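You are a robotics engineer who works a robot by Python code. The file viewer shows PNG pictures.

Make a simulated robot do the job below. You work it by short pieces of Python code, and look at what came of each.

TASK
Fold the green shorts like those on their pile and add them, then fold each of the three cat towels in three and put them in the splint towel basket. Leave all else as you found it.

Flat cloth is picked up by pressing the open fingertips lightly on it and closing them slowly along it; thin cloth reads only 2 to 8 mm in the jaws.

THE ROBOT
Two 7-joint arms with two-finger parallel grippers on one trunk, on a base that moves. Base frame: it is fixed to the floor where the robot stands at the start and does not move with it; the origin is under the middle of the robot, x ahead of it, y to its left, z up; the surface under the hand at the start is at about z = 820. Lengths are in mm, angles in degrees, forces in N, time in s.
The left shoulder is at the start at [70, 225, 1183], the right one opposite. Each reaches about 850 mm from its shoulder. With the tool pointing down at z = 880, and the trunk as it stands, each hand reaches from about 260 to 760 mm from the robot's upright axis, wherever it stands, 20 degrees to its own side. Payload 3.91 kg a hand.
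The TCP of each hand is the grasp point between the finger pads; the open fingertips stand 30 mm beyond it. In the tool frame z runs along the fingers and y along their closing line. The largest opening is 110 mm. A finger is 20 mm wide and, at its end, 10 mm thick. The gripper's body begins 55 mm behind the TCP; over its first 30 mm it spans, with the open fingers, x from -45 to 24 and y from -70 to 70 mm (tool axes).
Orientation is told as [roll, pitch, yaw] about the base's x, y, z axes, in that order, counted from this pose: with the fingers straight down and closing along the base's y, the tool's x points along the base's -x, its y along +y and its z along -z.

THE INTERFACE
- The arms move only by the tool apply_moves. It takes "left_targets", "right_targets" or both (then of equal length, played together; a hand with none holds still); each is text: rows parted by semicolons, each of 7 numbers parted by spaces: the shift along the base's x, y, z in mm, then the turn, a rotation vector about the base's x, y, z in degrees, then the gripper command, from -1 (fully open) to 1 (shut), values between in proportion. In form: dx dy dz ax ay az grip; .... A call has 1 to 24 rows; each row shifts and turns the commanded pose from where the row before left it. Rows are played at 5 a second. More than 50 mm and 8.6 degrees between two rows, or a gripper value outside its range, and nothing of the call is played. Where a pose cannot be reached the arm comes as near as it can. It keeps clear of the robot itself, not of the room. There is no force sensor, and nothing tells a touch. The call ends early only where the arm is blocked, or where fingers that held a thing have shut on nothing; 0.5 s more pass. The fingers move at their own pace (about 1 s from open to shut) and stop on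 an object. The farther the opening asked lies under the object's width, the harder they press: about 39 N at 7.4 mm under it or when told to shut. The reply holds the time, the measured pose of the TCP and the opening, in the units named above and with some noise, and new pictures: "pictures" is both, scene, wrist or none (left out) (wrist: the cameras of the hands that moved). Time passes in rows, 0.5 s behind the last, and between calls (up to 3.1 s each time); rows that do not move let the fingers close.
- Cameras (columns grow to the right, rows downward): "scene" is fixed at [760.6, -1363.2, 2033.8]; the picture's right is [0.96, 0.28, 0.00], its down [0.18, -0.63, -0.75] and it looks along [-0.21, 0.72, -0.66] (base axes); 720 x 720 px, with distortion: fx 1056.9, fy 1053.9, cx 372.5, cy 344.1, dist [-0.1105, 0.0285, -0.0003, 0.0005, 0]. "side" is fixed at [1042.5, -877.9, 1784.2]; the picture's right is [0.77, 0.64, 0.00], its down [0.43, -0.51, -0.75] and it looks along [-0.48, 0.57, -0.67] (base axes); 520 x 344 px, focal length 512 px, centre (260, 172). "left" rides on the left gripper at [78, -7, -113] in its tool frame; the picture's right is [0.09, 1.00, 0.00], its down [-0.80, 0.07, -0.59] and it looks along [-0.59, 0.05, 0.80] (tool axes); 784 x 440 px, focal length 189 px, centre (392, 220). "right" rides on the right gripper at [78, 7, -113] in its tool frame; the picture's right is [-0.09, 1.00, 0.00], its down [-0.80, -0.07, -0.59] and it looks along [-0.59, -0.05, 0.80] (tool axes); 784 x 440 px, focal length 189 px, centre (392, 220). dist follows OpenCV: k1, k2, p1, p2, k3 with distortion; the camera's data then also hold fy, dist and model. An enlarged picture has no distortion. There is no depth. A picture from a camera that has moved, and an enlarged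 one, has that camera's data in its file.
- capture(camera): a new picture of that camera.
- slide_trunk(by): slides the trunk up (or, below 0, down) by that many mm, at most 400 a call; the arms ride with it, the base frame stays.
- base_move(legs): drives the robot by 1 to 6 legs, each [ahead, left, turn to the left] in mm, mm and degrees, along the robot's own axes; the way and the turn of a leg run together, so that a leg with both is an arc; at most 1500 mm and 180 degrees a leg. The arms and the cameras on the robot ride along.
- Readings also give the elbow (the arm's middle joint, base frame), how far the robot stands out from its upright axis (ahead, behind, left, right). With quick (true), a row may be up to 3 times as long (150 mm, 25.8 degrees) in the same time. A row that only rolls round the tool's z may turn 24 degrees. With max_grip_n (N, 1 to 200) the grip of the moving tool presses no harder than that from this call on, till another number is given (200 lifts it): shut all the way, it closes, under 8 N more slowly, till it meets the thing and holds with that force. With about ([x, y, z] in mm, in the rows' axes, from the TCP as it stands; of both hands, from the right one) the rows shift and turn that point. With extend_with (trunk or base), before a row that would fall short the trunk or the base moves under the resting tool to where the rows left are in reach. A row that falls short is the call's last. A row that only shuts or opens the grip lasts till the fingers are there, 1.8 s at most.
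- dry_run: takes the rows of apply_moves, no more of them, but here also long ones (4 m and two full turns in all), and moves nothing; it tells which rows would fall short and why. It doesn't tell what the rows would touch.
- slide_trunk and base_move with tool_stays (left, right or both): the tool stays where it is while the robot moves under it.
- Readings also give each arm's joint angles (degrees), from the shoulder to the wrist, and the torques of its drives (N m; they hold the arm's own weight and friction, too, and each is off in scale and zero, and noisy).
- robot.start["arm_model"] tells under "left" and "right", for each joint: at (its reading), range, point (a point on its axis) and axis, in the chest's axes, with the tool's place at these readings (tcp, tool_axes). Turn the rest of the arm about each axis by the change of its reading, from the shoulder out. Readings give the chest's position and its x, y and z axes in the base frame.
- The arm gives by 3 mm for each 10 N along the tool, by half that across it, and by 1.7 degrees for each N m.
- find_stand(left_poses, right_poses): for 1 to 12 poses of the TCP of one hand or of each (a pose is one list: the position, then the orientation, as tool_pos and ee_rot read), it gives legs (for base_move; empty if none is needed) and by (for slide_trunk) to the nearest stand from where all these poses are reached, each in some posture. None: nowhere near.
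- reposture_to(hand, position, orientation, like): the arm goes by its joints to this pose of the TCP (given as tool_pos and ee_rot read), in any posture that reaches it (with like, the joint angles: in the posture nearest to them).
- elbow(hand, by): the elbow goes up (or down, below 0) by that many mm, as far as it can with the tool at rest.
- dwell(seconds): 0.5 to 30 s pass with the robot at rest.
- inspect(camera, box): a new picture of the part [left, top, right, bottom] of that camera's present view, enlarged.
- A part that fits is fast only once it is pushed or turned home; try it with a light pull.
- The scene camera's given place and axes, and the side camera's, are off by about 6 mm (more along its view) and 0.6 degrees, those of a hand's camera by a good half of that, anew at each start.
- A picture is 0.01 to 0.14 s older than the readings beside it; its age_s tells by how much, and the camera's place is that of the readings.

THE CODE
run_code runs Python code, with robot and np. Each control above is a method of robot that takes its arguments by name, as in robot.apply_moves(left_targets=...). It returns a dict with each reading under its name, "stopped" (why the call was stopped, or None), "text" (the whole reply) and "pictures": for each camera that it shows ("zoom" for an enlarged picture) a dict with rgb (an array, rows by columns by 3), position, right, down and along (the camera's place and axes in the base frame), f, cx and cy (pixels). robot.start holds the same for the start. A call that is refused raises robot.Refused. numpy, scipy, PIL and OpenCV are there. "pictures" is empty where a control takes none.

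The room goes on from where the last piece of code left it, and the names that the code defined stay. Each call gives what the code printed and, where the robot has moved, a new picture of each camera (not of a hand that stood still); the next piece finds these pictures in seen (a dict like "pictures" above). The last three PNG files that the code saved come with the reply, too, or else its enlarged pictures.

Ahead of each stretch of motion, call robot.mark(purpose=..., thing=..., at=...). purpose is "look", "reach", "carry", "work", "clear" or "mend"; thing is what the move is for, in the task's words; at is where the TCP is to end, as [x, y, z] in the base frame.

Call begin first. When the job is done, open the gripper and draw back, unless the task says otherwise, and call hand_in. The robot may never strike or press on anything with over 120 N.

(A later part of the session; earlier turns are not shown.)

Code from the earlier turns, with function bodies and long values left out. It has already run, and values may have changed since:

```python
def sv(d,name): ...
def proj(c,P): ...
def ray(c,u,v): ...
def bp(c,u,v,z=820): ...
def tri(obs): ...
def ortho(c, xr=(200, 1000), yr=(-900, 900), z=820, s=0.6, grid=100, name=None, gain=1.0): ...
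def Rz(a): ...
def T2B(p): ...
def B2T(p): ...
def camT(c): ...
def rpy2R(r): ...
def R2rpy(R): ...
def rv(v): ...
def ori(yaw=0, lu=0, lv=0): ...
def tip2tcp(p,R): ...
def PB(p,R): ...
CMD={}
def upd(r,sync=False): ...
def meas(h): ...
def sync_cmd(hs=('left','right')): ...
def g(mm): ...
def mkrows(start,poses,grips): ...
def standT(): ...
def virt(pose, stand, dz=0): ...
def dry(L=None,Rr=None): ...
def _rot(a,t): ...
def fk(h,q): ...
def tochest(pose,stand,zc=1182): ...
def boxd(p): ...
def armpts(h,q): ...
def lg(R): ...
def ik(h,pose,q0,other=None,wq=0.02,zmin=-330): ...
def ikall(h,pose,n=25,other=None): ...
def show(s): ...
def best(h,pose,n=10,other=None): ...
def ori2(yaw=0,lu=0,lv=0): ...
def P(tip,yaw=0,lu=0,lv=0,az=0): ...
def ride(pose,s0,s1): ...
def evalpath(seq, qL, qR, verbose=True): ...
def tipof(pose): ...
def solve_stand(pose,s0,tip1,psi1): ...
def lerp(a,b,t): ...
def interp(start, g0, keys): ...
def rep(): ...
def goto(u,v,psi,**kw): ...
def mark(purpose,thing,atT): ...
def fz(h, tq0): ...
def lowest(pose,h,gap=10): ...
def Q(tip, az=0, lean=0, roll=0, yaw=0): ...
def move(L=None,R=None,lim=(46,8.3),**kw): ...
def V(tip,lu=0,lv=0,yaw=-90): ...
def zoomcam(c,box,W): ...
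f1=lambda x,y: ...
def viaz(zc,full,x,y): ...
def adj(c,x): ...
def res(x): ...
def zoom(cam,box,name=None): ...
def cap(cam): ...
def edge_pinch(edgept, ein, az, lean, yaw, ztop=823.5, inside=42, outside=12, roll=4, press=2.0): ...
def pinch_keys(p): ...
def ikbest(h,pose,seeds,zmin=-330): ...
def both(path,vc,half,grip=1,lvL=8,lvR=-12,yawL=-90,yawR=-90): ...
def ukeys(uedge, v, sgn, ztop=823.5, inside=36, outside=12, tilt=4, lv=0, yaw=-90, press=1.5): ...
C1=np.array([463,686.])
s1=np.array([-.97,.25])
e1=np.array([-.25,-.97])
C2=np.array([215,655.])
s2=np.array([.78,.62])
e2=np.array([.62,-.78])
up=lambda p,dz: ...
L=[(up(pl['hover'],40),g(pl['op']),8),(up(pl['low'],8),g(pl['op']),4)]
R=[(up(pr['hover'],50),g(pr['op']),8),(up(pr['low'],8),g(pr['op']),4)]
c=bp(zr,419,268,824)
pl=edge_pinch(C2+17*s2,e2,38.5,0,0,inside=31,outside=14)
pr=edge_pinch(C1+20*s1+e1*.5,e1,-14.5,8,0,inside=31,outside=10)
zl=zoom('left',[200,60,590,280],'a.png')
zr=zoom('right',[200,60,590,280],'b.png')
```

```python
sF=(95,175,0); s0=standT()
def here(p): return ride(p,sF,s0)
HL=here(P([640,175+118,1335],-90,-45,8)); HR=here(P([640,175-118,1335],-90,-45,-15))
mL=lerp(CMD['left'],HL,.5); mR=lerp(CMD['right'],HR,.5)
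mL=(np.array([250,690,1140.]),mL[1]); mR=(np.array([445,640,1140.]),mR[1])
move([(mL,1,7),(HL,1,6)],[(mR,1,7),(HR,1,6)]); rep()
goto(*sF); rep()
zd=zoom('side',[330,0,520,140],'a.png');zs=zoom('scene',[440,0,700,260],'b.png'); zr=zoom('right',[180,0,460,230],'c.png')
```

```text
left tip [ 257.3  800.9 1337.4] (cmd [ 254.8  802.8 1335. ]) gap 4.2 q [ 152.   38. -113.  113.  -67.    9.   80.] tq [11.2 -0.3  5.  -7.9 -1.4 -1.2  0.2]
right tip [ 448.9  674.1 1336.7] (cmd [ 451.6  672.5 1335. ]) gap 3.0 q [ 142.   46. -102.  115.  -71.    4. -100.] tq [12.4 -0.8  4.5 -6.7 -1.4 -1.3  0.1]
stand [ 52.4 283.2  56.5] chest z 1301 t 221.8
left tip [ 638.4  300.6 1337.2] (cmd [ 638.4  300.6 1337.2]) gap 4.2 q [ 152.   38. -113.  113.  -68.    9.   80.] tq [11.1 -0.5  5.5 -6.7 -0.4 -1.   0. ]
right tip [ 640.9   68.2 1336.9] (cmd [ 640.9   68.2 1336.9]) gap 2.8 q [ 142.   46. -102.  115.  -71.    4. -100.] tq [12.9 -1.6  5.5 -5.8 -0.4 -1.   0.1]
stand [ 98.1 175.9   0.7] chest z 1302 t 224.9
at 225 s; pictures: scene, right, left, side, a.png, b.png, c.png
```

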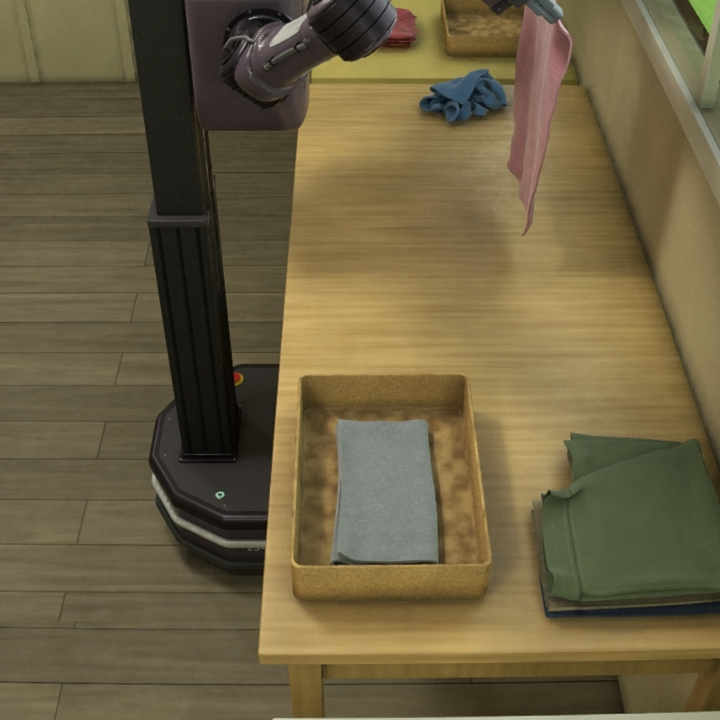

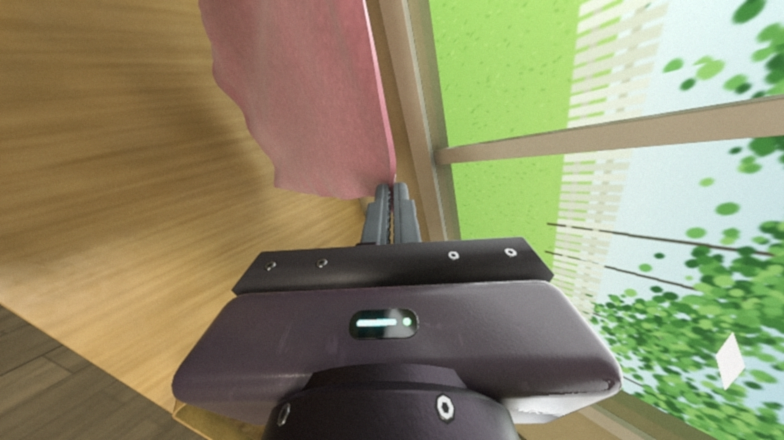

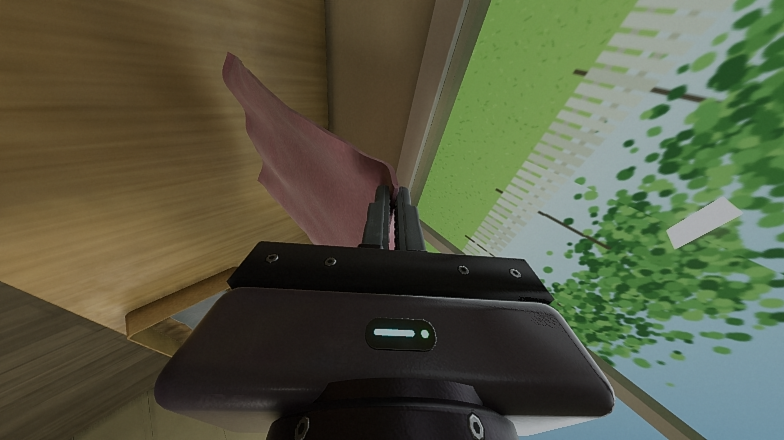

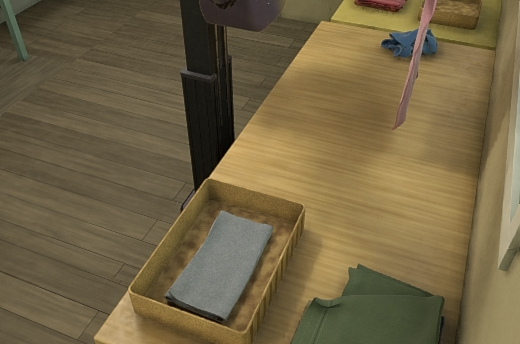

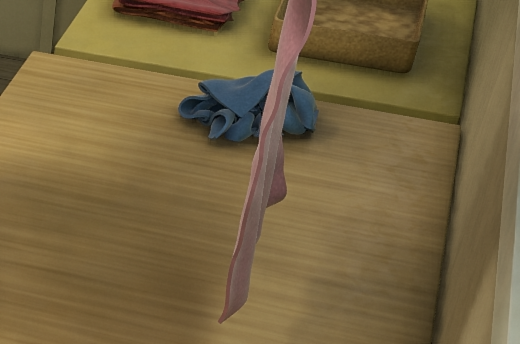

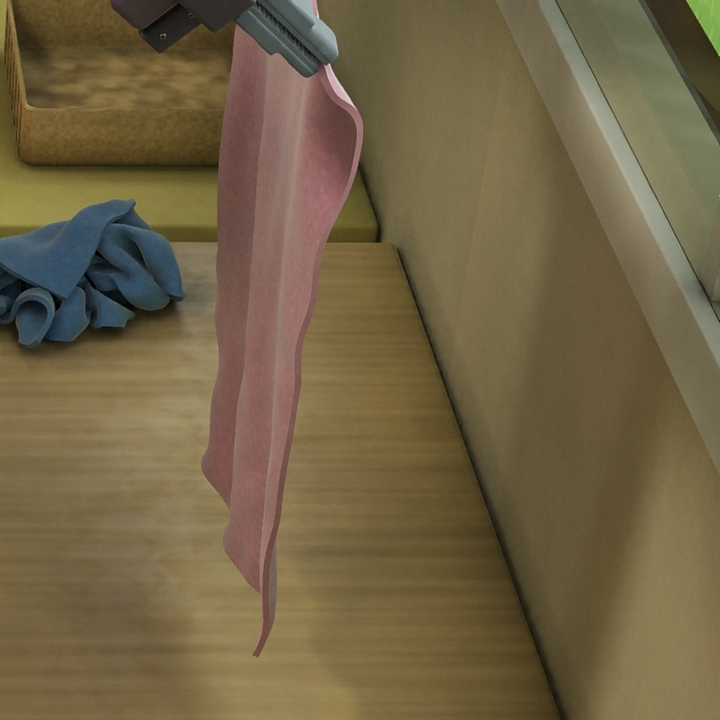

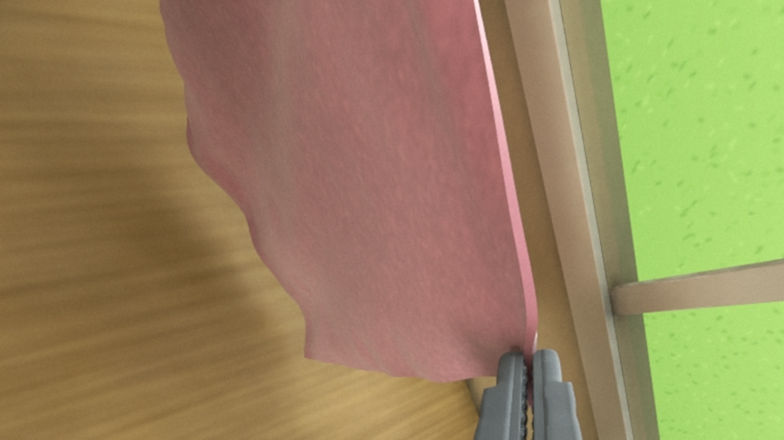

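```python
zs2=zoom('scene',[505,0,625,120],'a.png'); zr2=zoom('right',[330,150,460,250],'b.png'); zl2=zoom('left',[330,150,460,250],'c.png')
cr=cap('right'); cl=cap('left')
print('near corner',tri([(zs,256,656),(zd,220,322)]),tri([(zs,256,656),(zd,220,322),(zr,305,357)]))
print('left corner',tri([(zs,203,468),(cl,229,53)]))
```

```text
near corner (array([647.48083327,  50.37387385, 916.90077707]), [0.9, 0.9]) (array([643.50698822,  74.80246006, 898.60202284]), [8.9, 2.6, 11.1])
left corner (array([645.80078168, 329.53073759, 891.79896937]), [1.0, 1.0])
at 228 s; pictures: a.png, b.png, c.png
```

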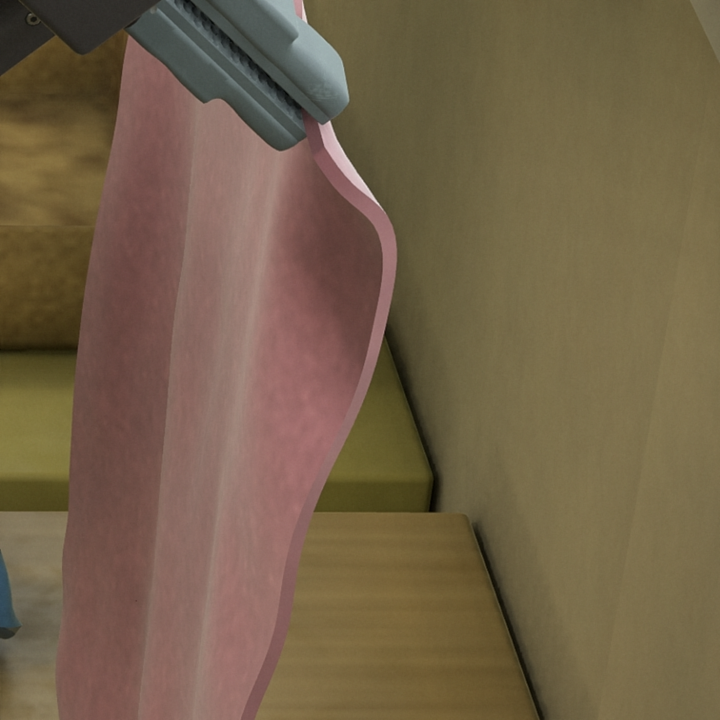

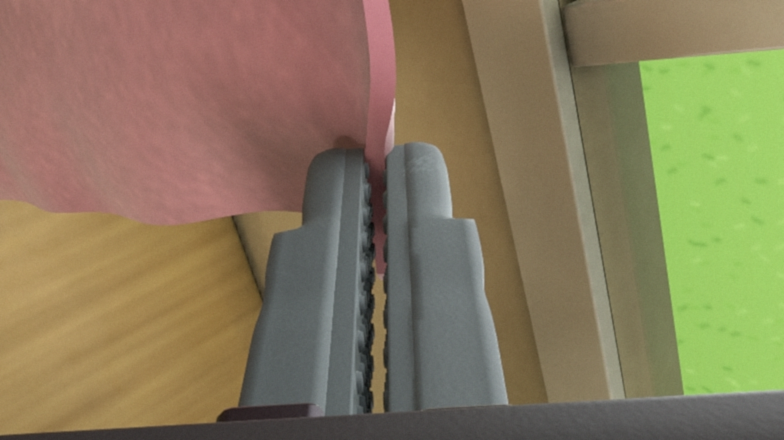

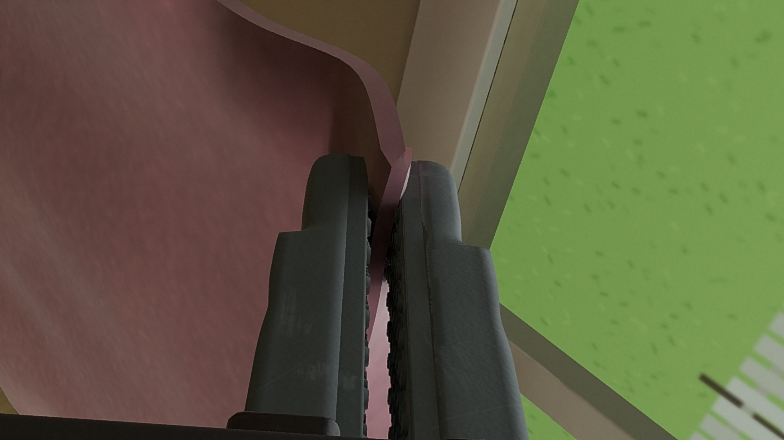

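```python
mark('work','pink cat towel',[460,184,985])
L,R=both([(742,1282,-43,7),(700,1220,-38,3),(560,1077,-24,6),(455,957,-8,6)],184,115,lvL=8,lvR=-13)
move(L,R); rep()
zoom('side',[290,30,500,170],'a.png');zs=zoom('scene',[360,90,620,350],'b.png'); ortho(zs,xr=(350,850),yr=(-50,450),z=824,s=1.6,grid=50,name='c.png',gain=1.3)
```

```text
left tip [454.4 297.6 956.7] (cmd [455. 299. 957.]) gap 4.2 q [ 110.   42. -125.  133.  -56.  -11.   84.] tq [11.8 -0.4  6.2 -0.7 -0.1 -0.2  0.2]
right tip [454.4  67.9 956.3] (cmd [455.  69. 957.]) gap 2.8 q [ 107.   50. -124.  134.  -53.  -12. -100.] tq [11.7 -0.6  5.1  0.6  0.1 -0.1 -0.1]
stand [ 98.1 175.8   0.7] chest z 1301 t 233.1
at 233 s; pictures: scene, right, left, side, a.png, b.png, c.png
```

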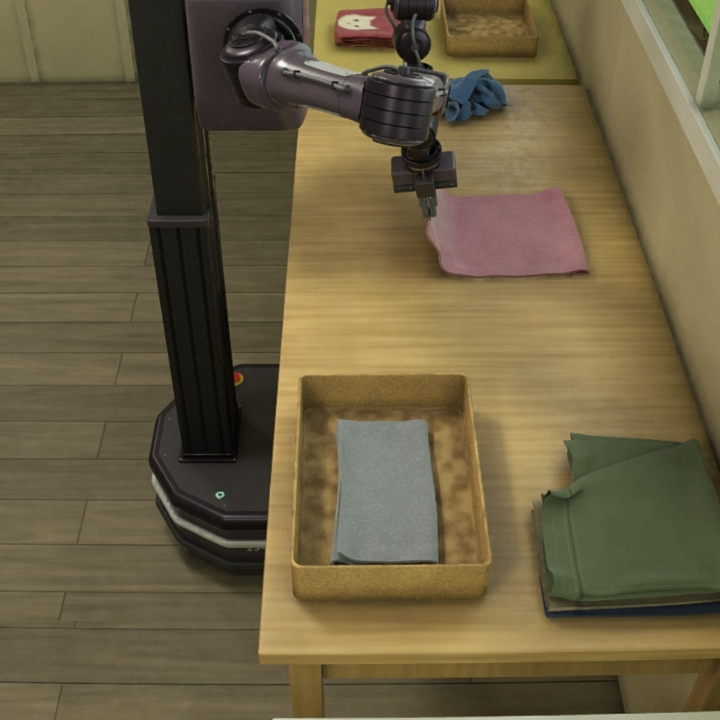

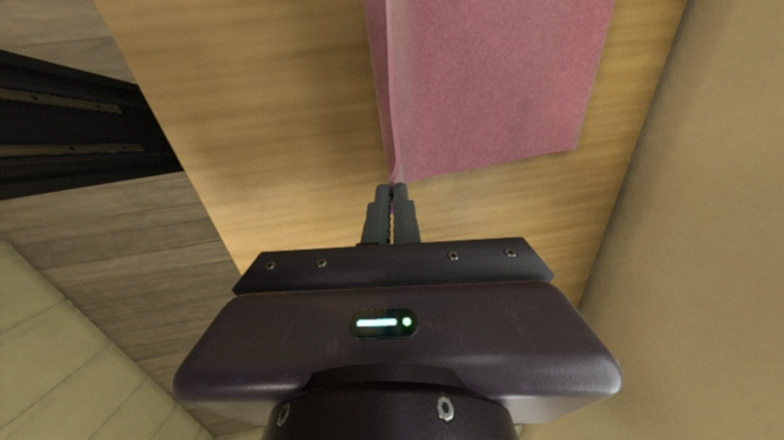

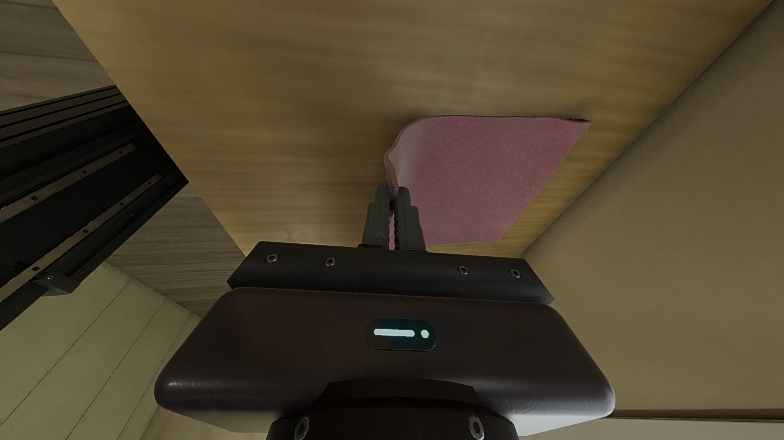

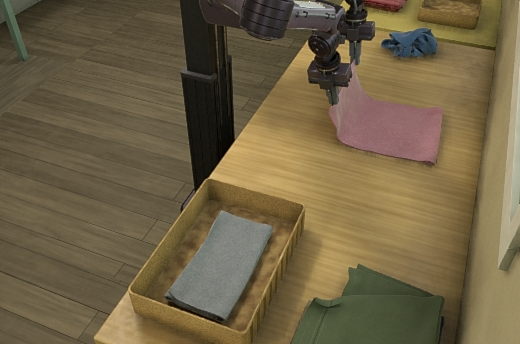

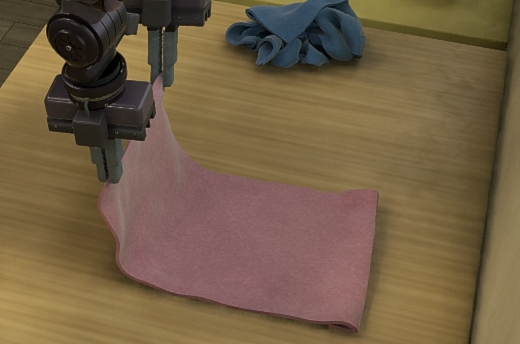

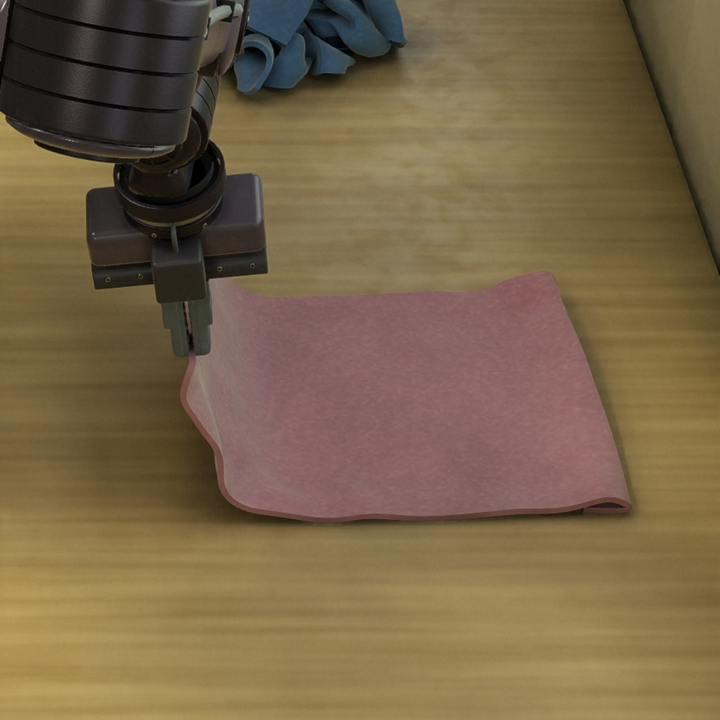

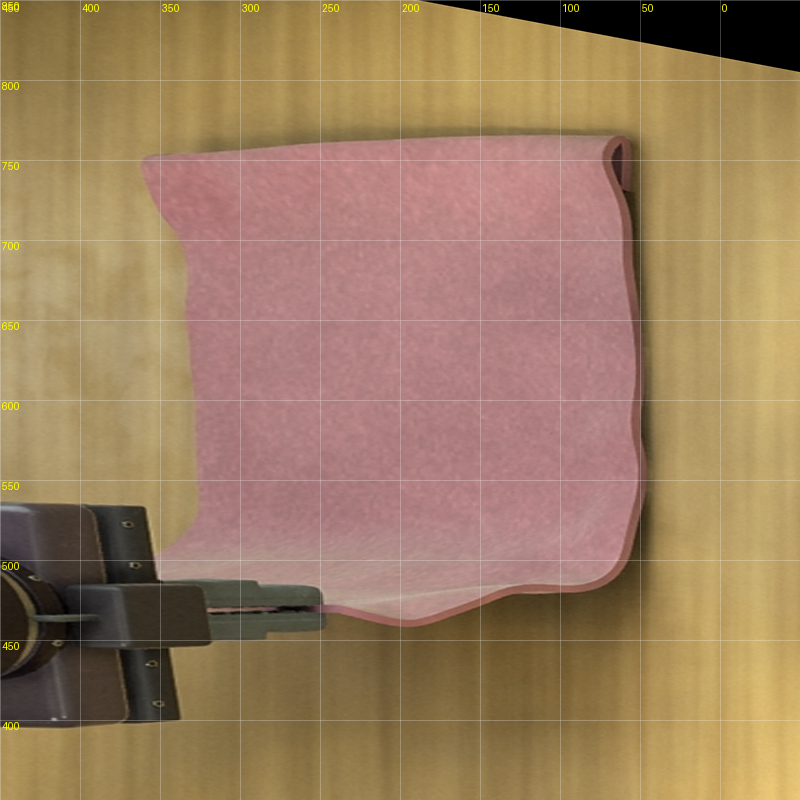

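```python
mark('mend','pink cat towel',[480,184,1160])
for uu,zz,lu in ((470,1115,0),(485,1135,-3),(505,1160,-5)):
    L,R=both([(uu,zz,lu,6)],184,115,lvL=10,lvR=-13)
    if move(L,R,test=True): break
move(L,R); rep()
zoom('side',[290,30,500,170],'a.png');zs=zoom('scene',[400,90,620,310],'b.png')
```

```text
left rows 6 max step 26.5 mm 1.4 deg
right rows 6 max step 26.6 mm 1.3 deg
DRY: every row is in reach
left tip [ 469.7  297.5 1115.4] (cmd [ 470.  299. 1115.]) gap 4.2 q [ 129.   46. -111.  128.  -69.   27.   83.] tq [10.9 -2.7  6.5 -4.3  0.  -0.1  0.1]
right tip [ 470.4   68.1 1115.2] (cmd [ 470.   69. 1115.]) gap 2.8 q [ 126.   51. -108.  130.  -69.   25.  -96.] tq [12.1 -2.   5.2 -3.4 -0.1  0.  -0.1]
stand [ 98.1 175.8   0.7] chest z 1302 t 234.9
at 235 s; pictures: scene, right, left, side, a.png, b.png
```

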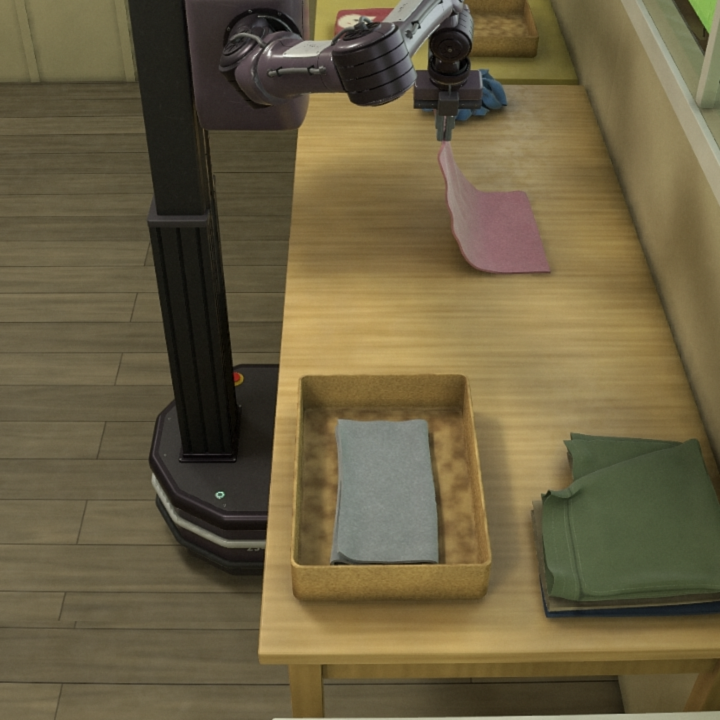

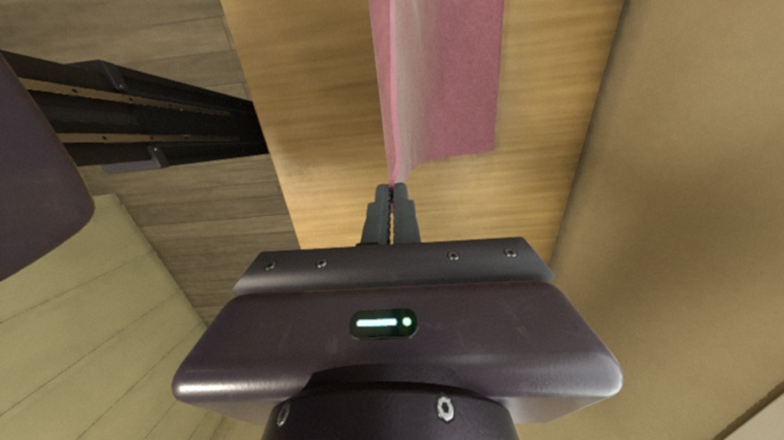

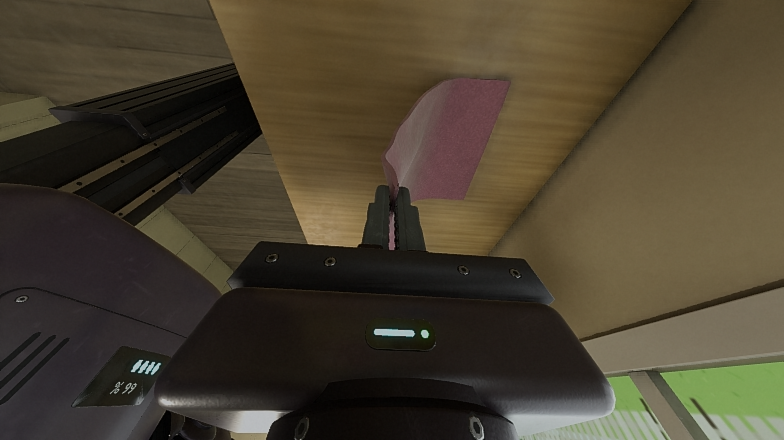

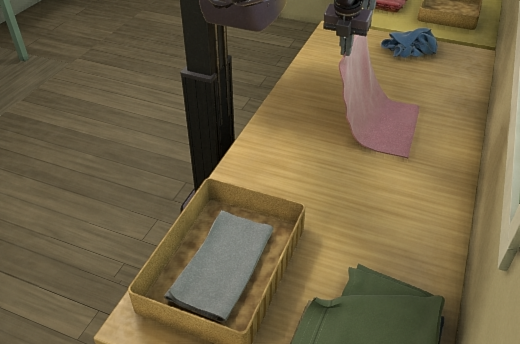

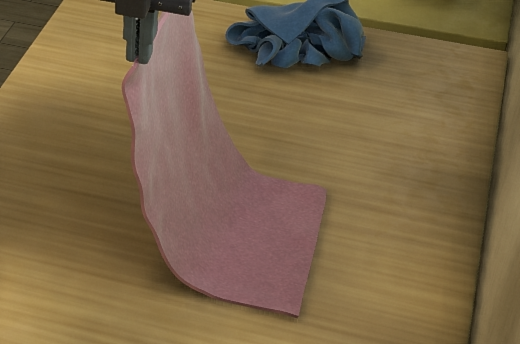

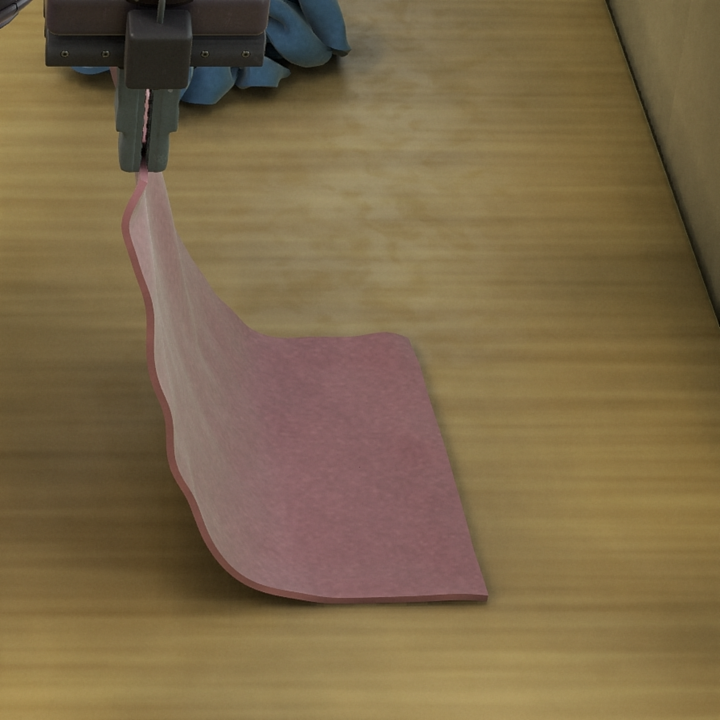

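```python
zl=zoom('left',[420,50,560,140],'a.png'); ortho(zs,xr=(450,800),yr=(0,400),z=824,s=2,grid=50,name='b.png',gain=1.3)
zl=zoom('left',[380,50,560,210]); ortho(zl,xr=(450,800),yr=(0,400),z=824,s=2,grid=50,name='c.png',gain=1.8)
```

```text
at 236 s; pictures: a.png, b.png, c.png
```

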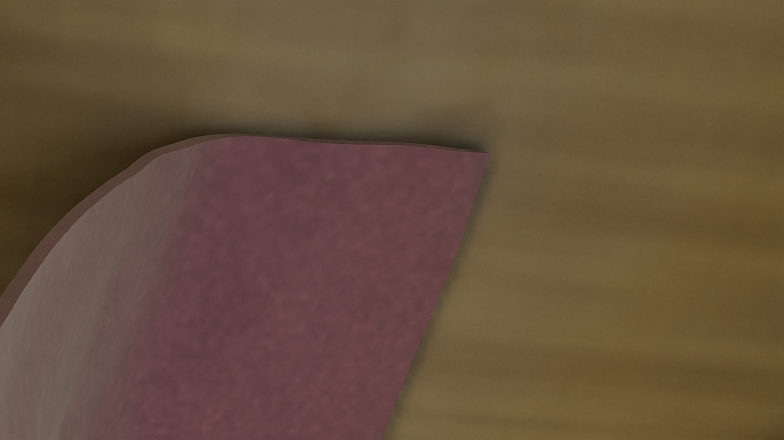

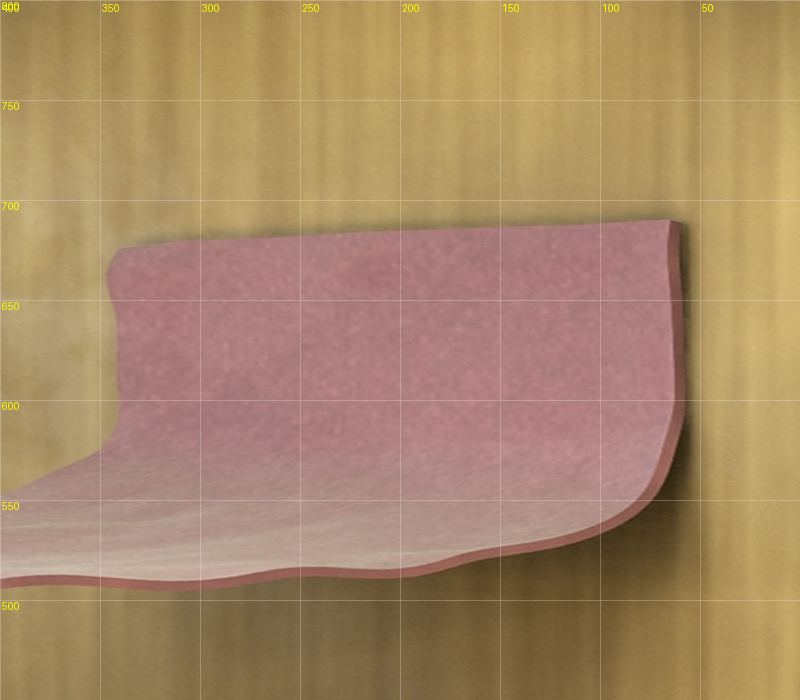

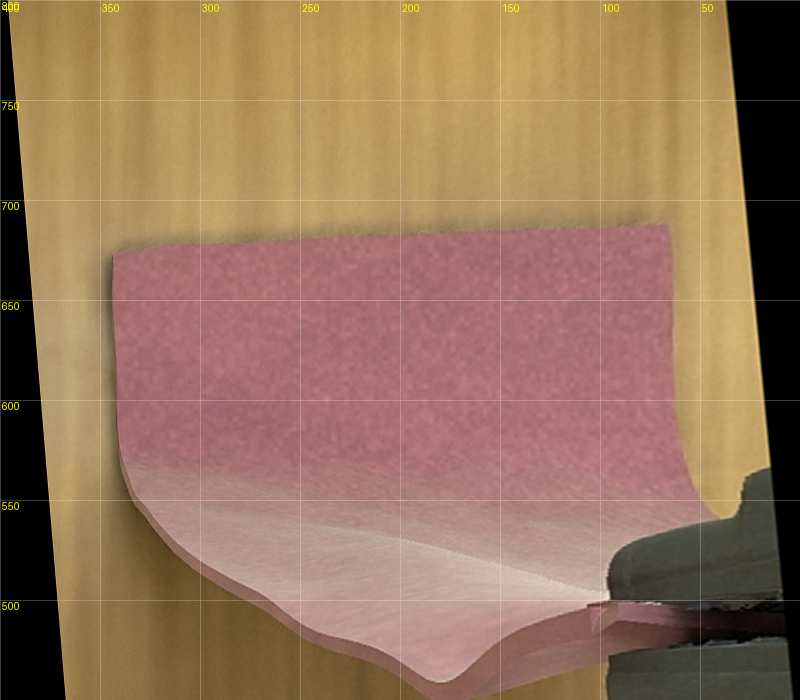

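```python
mark('work','pink cat towel',[508,198,868])
def both2(path,lvL=6,lvR=-11,yaw=-90):
    # rows: (uL,vL,uR,vR,z,lu,n,grip)
    L=[(P([p[0],p[1],p[4]],yaw,p[5],lvL),p[7],p[6]) for p in path]; R=[(P([p[2],p[3],p[4]],yaw,p[5],lvR),p[7],p[6]) for p in path]
    return L,R
L,R=both2([(420,304,430,74,1000,3,5,1),(412,307,428,77,935,5,3,1),(440,311,460,80,885,8,3,1),(476,314,497,82,852,11,3,1),(492,315,513,83,839,12,2,1)])
move(L,R); rep()
zs=zoom('scene',[360,130,580,350],'a.png'); zl=zoom('left',[230,60,580,260],'b.png'); ortho(zs,xr=(330,750),yr=(0,400),z=826,s=2,grid=50,name='c.png',gain=1.3)
```

```text
left tip [491.7 313.4 838.5] (cmd [492. 315. 839.]) gap 4.2 q [  92.   30. -127.   98.  -54.   10.   65.] tq [15.4 -0.1  6.4  0.  -0.6  0.1  0.2]
right tip [512.8  82.5 838.8] (cmd [513.  83. 839.]) gap 2.8 q [  91.   29. -126.   94.  -49.   13. -115.] tq [17.1  1.3  5.5 -0.1 -0.4 -0.   0. ]
stand [ 98.1 175.8   0.7] chest z 1301 t 239.9
at 240 s; pictures: scene, right, left, side, a.png, b.png, c.png
```

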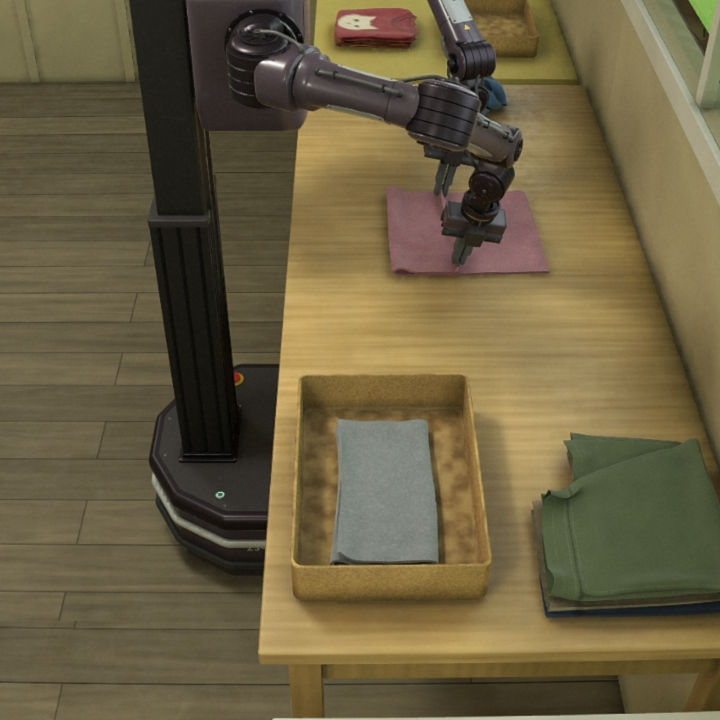

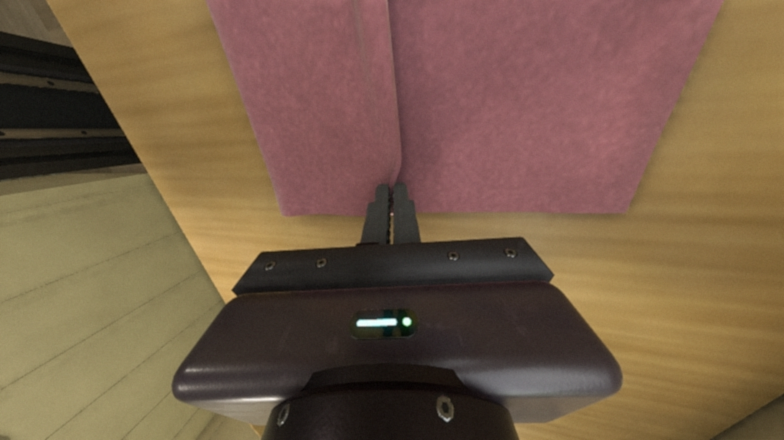

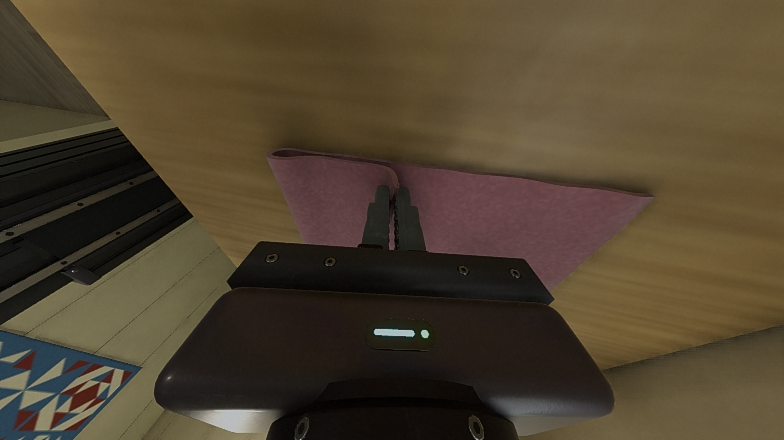

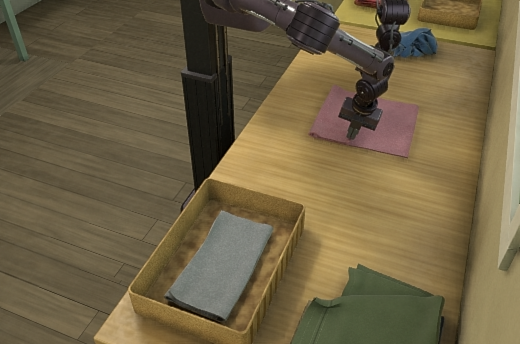

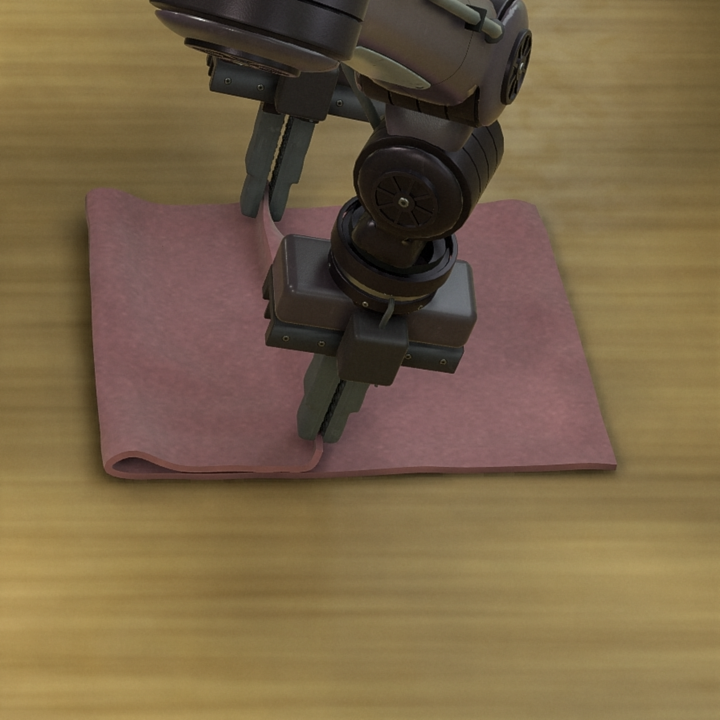

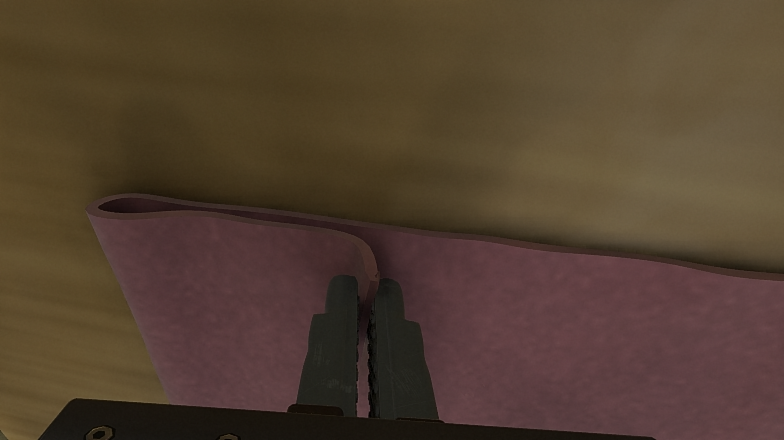

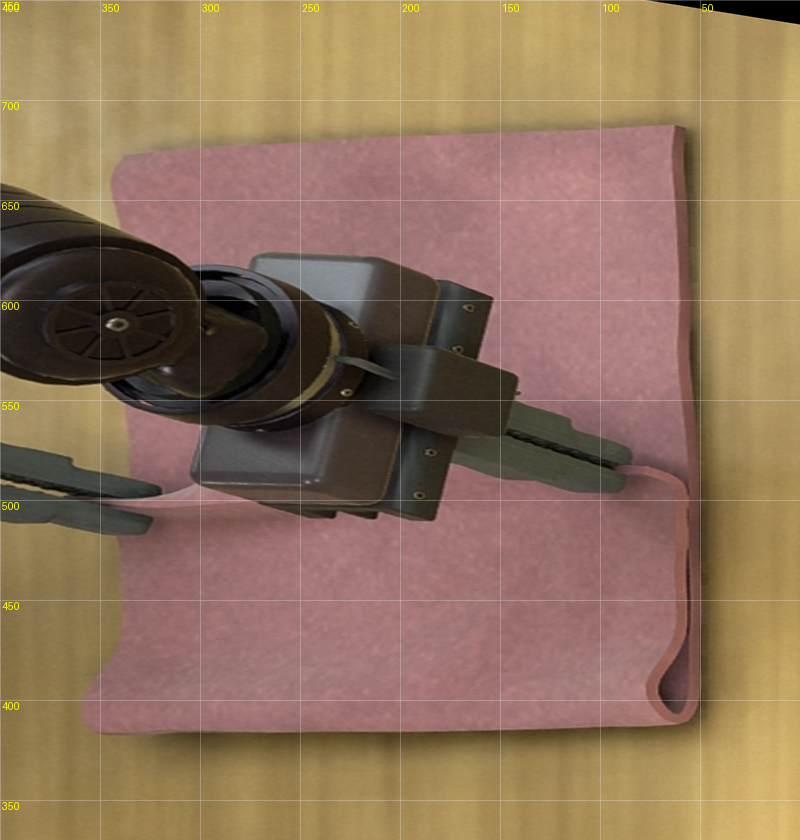

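```python
mark('clear','pink cat towel',[590,200,915])
L,R=both2([(508,315,529,83,837,10,3,g(40)),(535,317,552,82,846,8,2,g(44)),(600,322,610,81,880,5,3,g(48))],lvL=5,lvR=-9); move(L,R)
zs=zoom('scene',[360,130,580,350],'a.png')
pl=ukeys(677,326,1,lv=4); pr=ukeys(688,82,1,lv=-6)
mark('reach','pink cat towel',[650,204,852])
move([(pl['hover'],g(pl['op']),2),(pl['low'],g(pl['op']),2)]+pinch_keys(pl),[(pr['hover'],g(pr['op']),2),(pr['low'],g(pr['op']),2)]+pinch_keys(pr)); rep()
path=[(625,325,635,81,878,-6,3,1),(532,321,540,77,925,-14,5,1),(450,317,457,73,887,-24,4,1),(418,315,424,71,850,-28,3,1)]
L,R=both2(path,lvL=10,lvR=-14); move(L,R,test=True)
zl=zoom('left',[230,60,580,260],'b.png'); zr=zoom('right',[130,60,480,260],'c.png')
```

```text
left tip [646.7 324.7 823.7] (cmd [645.  326.  822.4]) gap 4.2 q [  87.   17. -126.   64.  -54.   18.   51.] tq [16.4  0.3  5.3 -1.4 -0.   0.3  0.1]
right tip [656.9  81.4 823.8] (cmd [656.   82.  822.8]) gap 4.2 q [  87.   12. -128.   61.  -50.   22. -123.] tq [19.   0.   4.6 -1.6  0.   0.3  0. ]
stand [ 98.2 175.8   0.7] chest z 1300 t 245.2
left rows 15 max step 26.1 mm 3.9 deg
right rows 15 max step 26.3 mm 4.3 deg
DRY: every row is in reach
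at 245 s; pictures: scene, right, left, side, a.png, b.png, c.png
```

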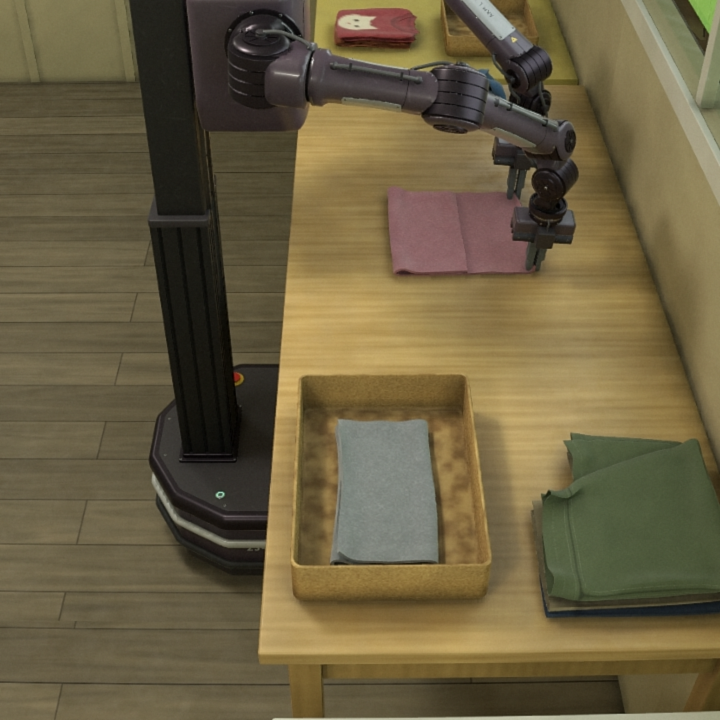

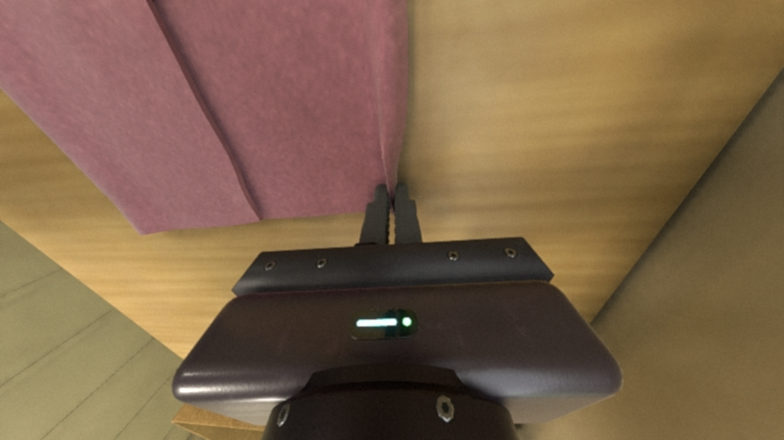

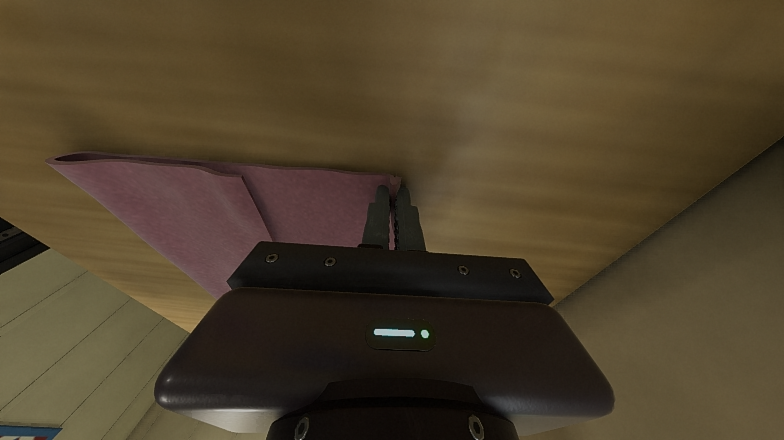

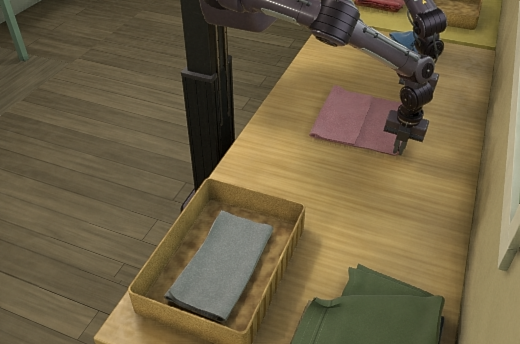

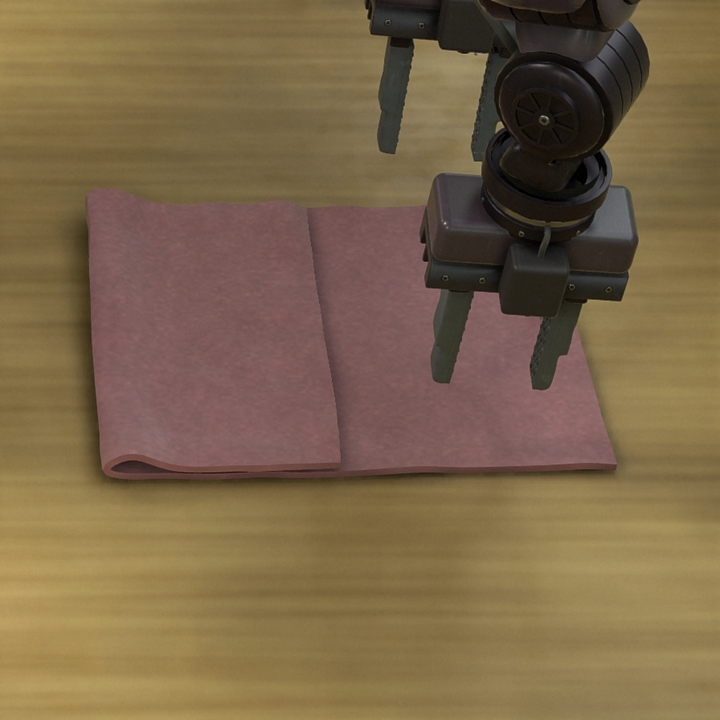

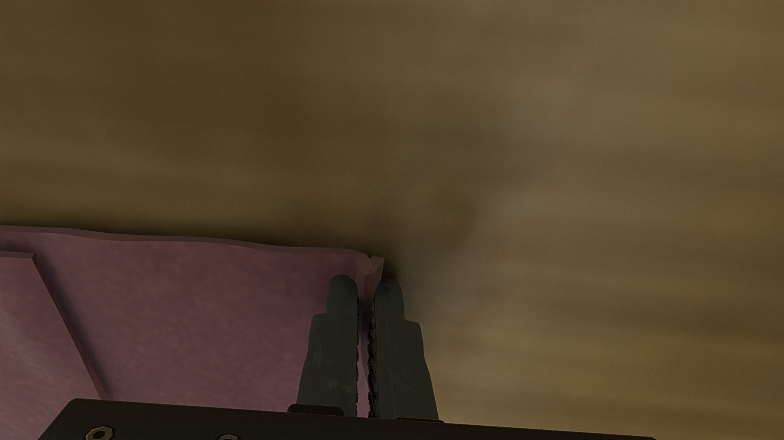

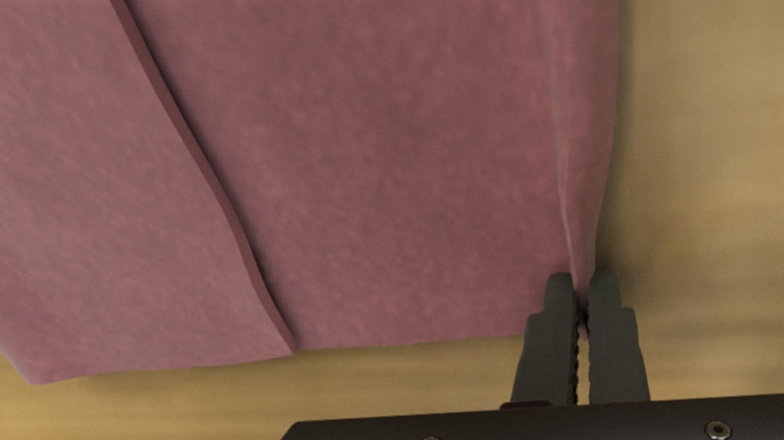

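```python
mark('work','pink cat towel',[410,193,876])
path=[(625,325,635,81,878,-6,3,1),(532,321,540,77,925,-14,5,1),(452,317,459,73,887,-24,4,1),(420,315,425,71,850,-28,3,1)]
L,R=both2(path,lvL=10,lvR=-14); move(L,R)
mark('clear','pink cat towel',[385,193,900])
L,R=both2([(424,315,429,71,852,-27,2,g(26)),(388,314,393,70,852,-16,4,g(28)),(385,309,390,73,875,-8,2,g(50))],lvL=7,lvR=-11); move(L,R); rep()
zs=zoom('scene',[340,130,560,350],'a.png'); zd=zoom('side',[280,60,420,170],'b.png'); ortho(zd,xr=(330,600),yr=(0,400),z=830,s=2,grid=50,name='c.png',gain=1.3)
```

```text
left tip [385.  307.9 875.4] (cmd [385. 309. 875.]) gap 50.2 q [  70.   52. -104.  134.  -65.  -36.   73.] tq [ 9.8  0.7  6.   3.4  0.4 -0.2  0.2]
right tip [390.2  71.7 875.7] (cmd [390.  73. 875.]) gap 50.0 q [  73.   51. -109.  133.  -58.  -35. -107.] tq [10.8  0.7  5.2  3.5  0.4 -0.1 -0. ]
stand [ 98.1 175.8   0.7] chest z 1301 t 250.7
at 251 s; pictures: scene, right, left, side, a.png, b.png, c.png
```

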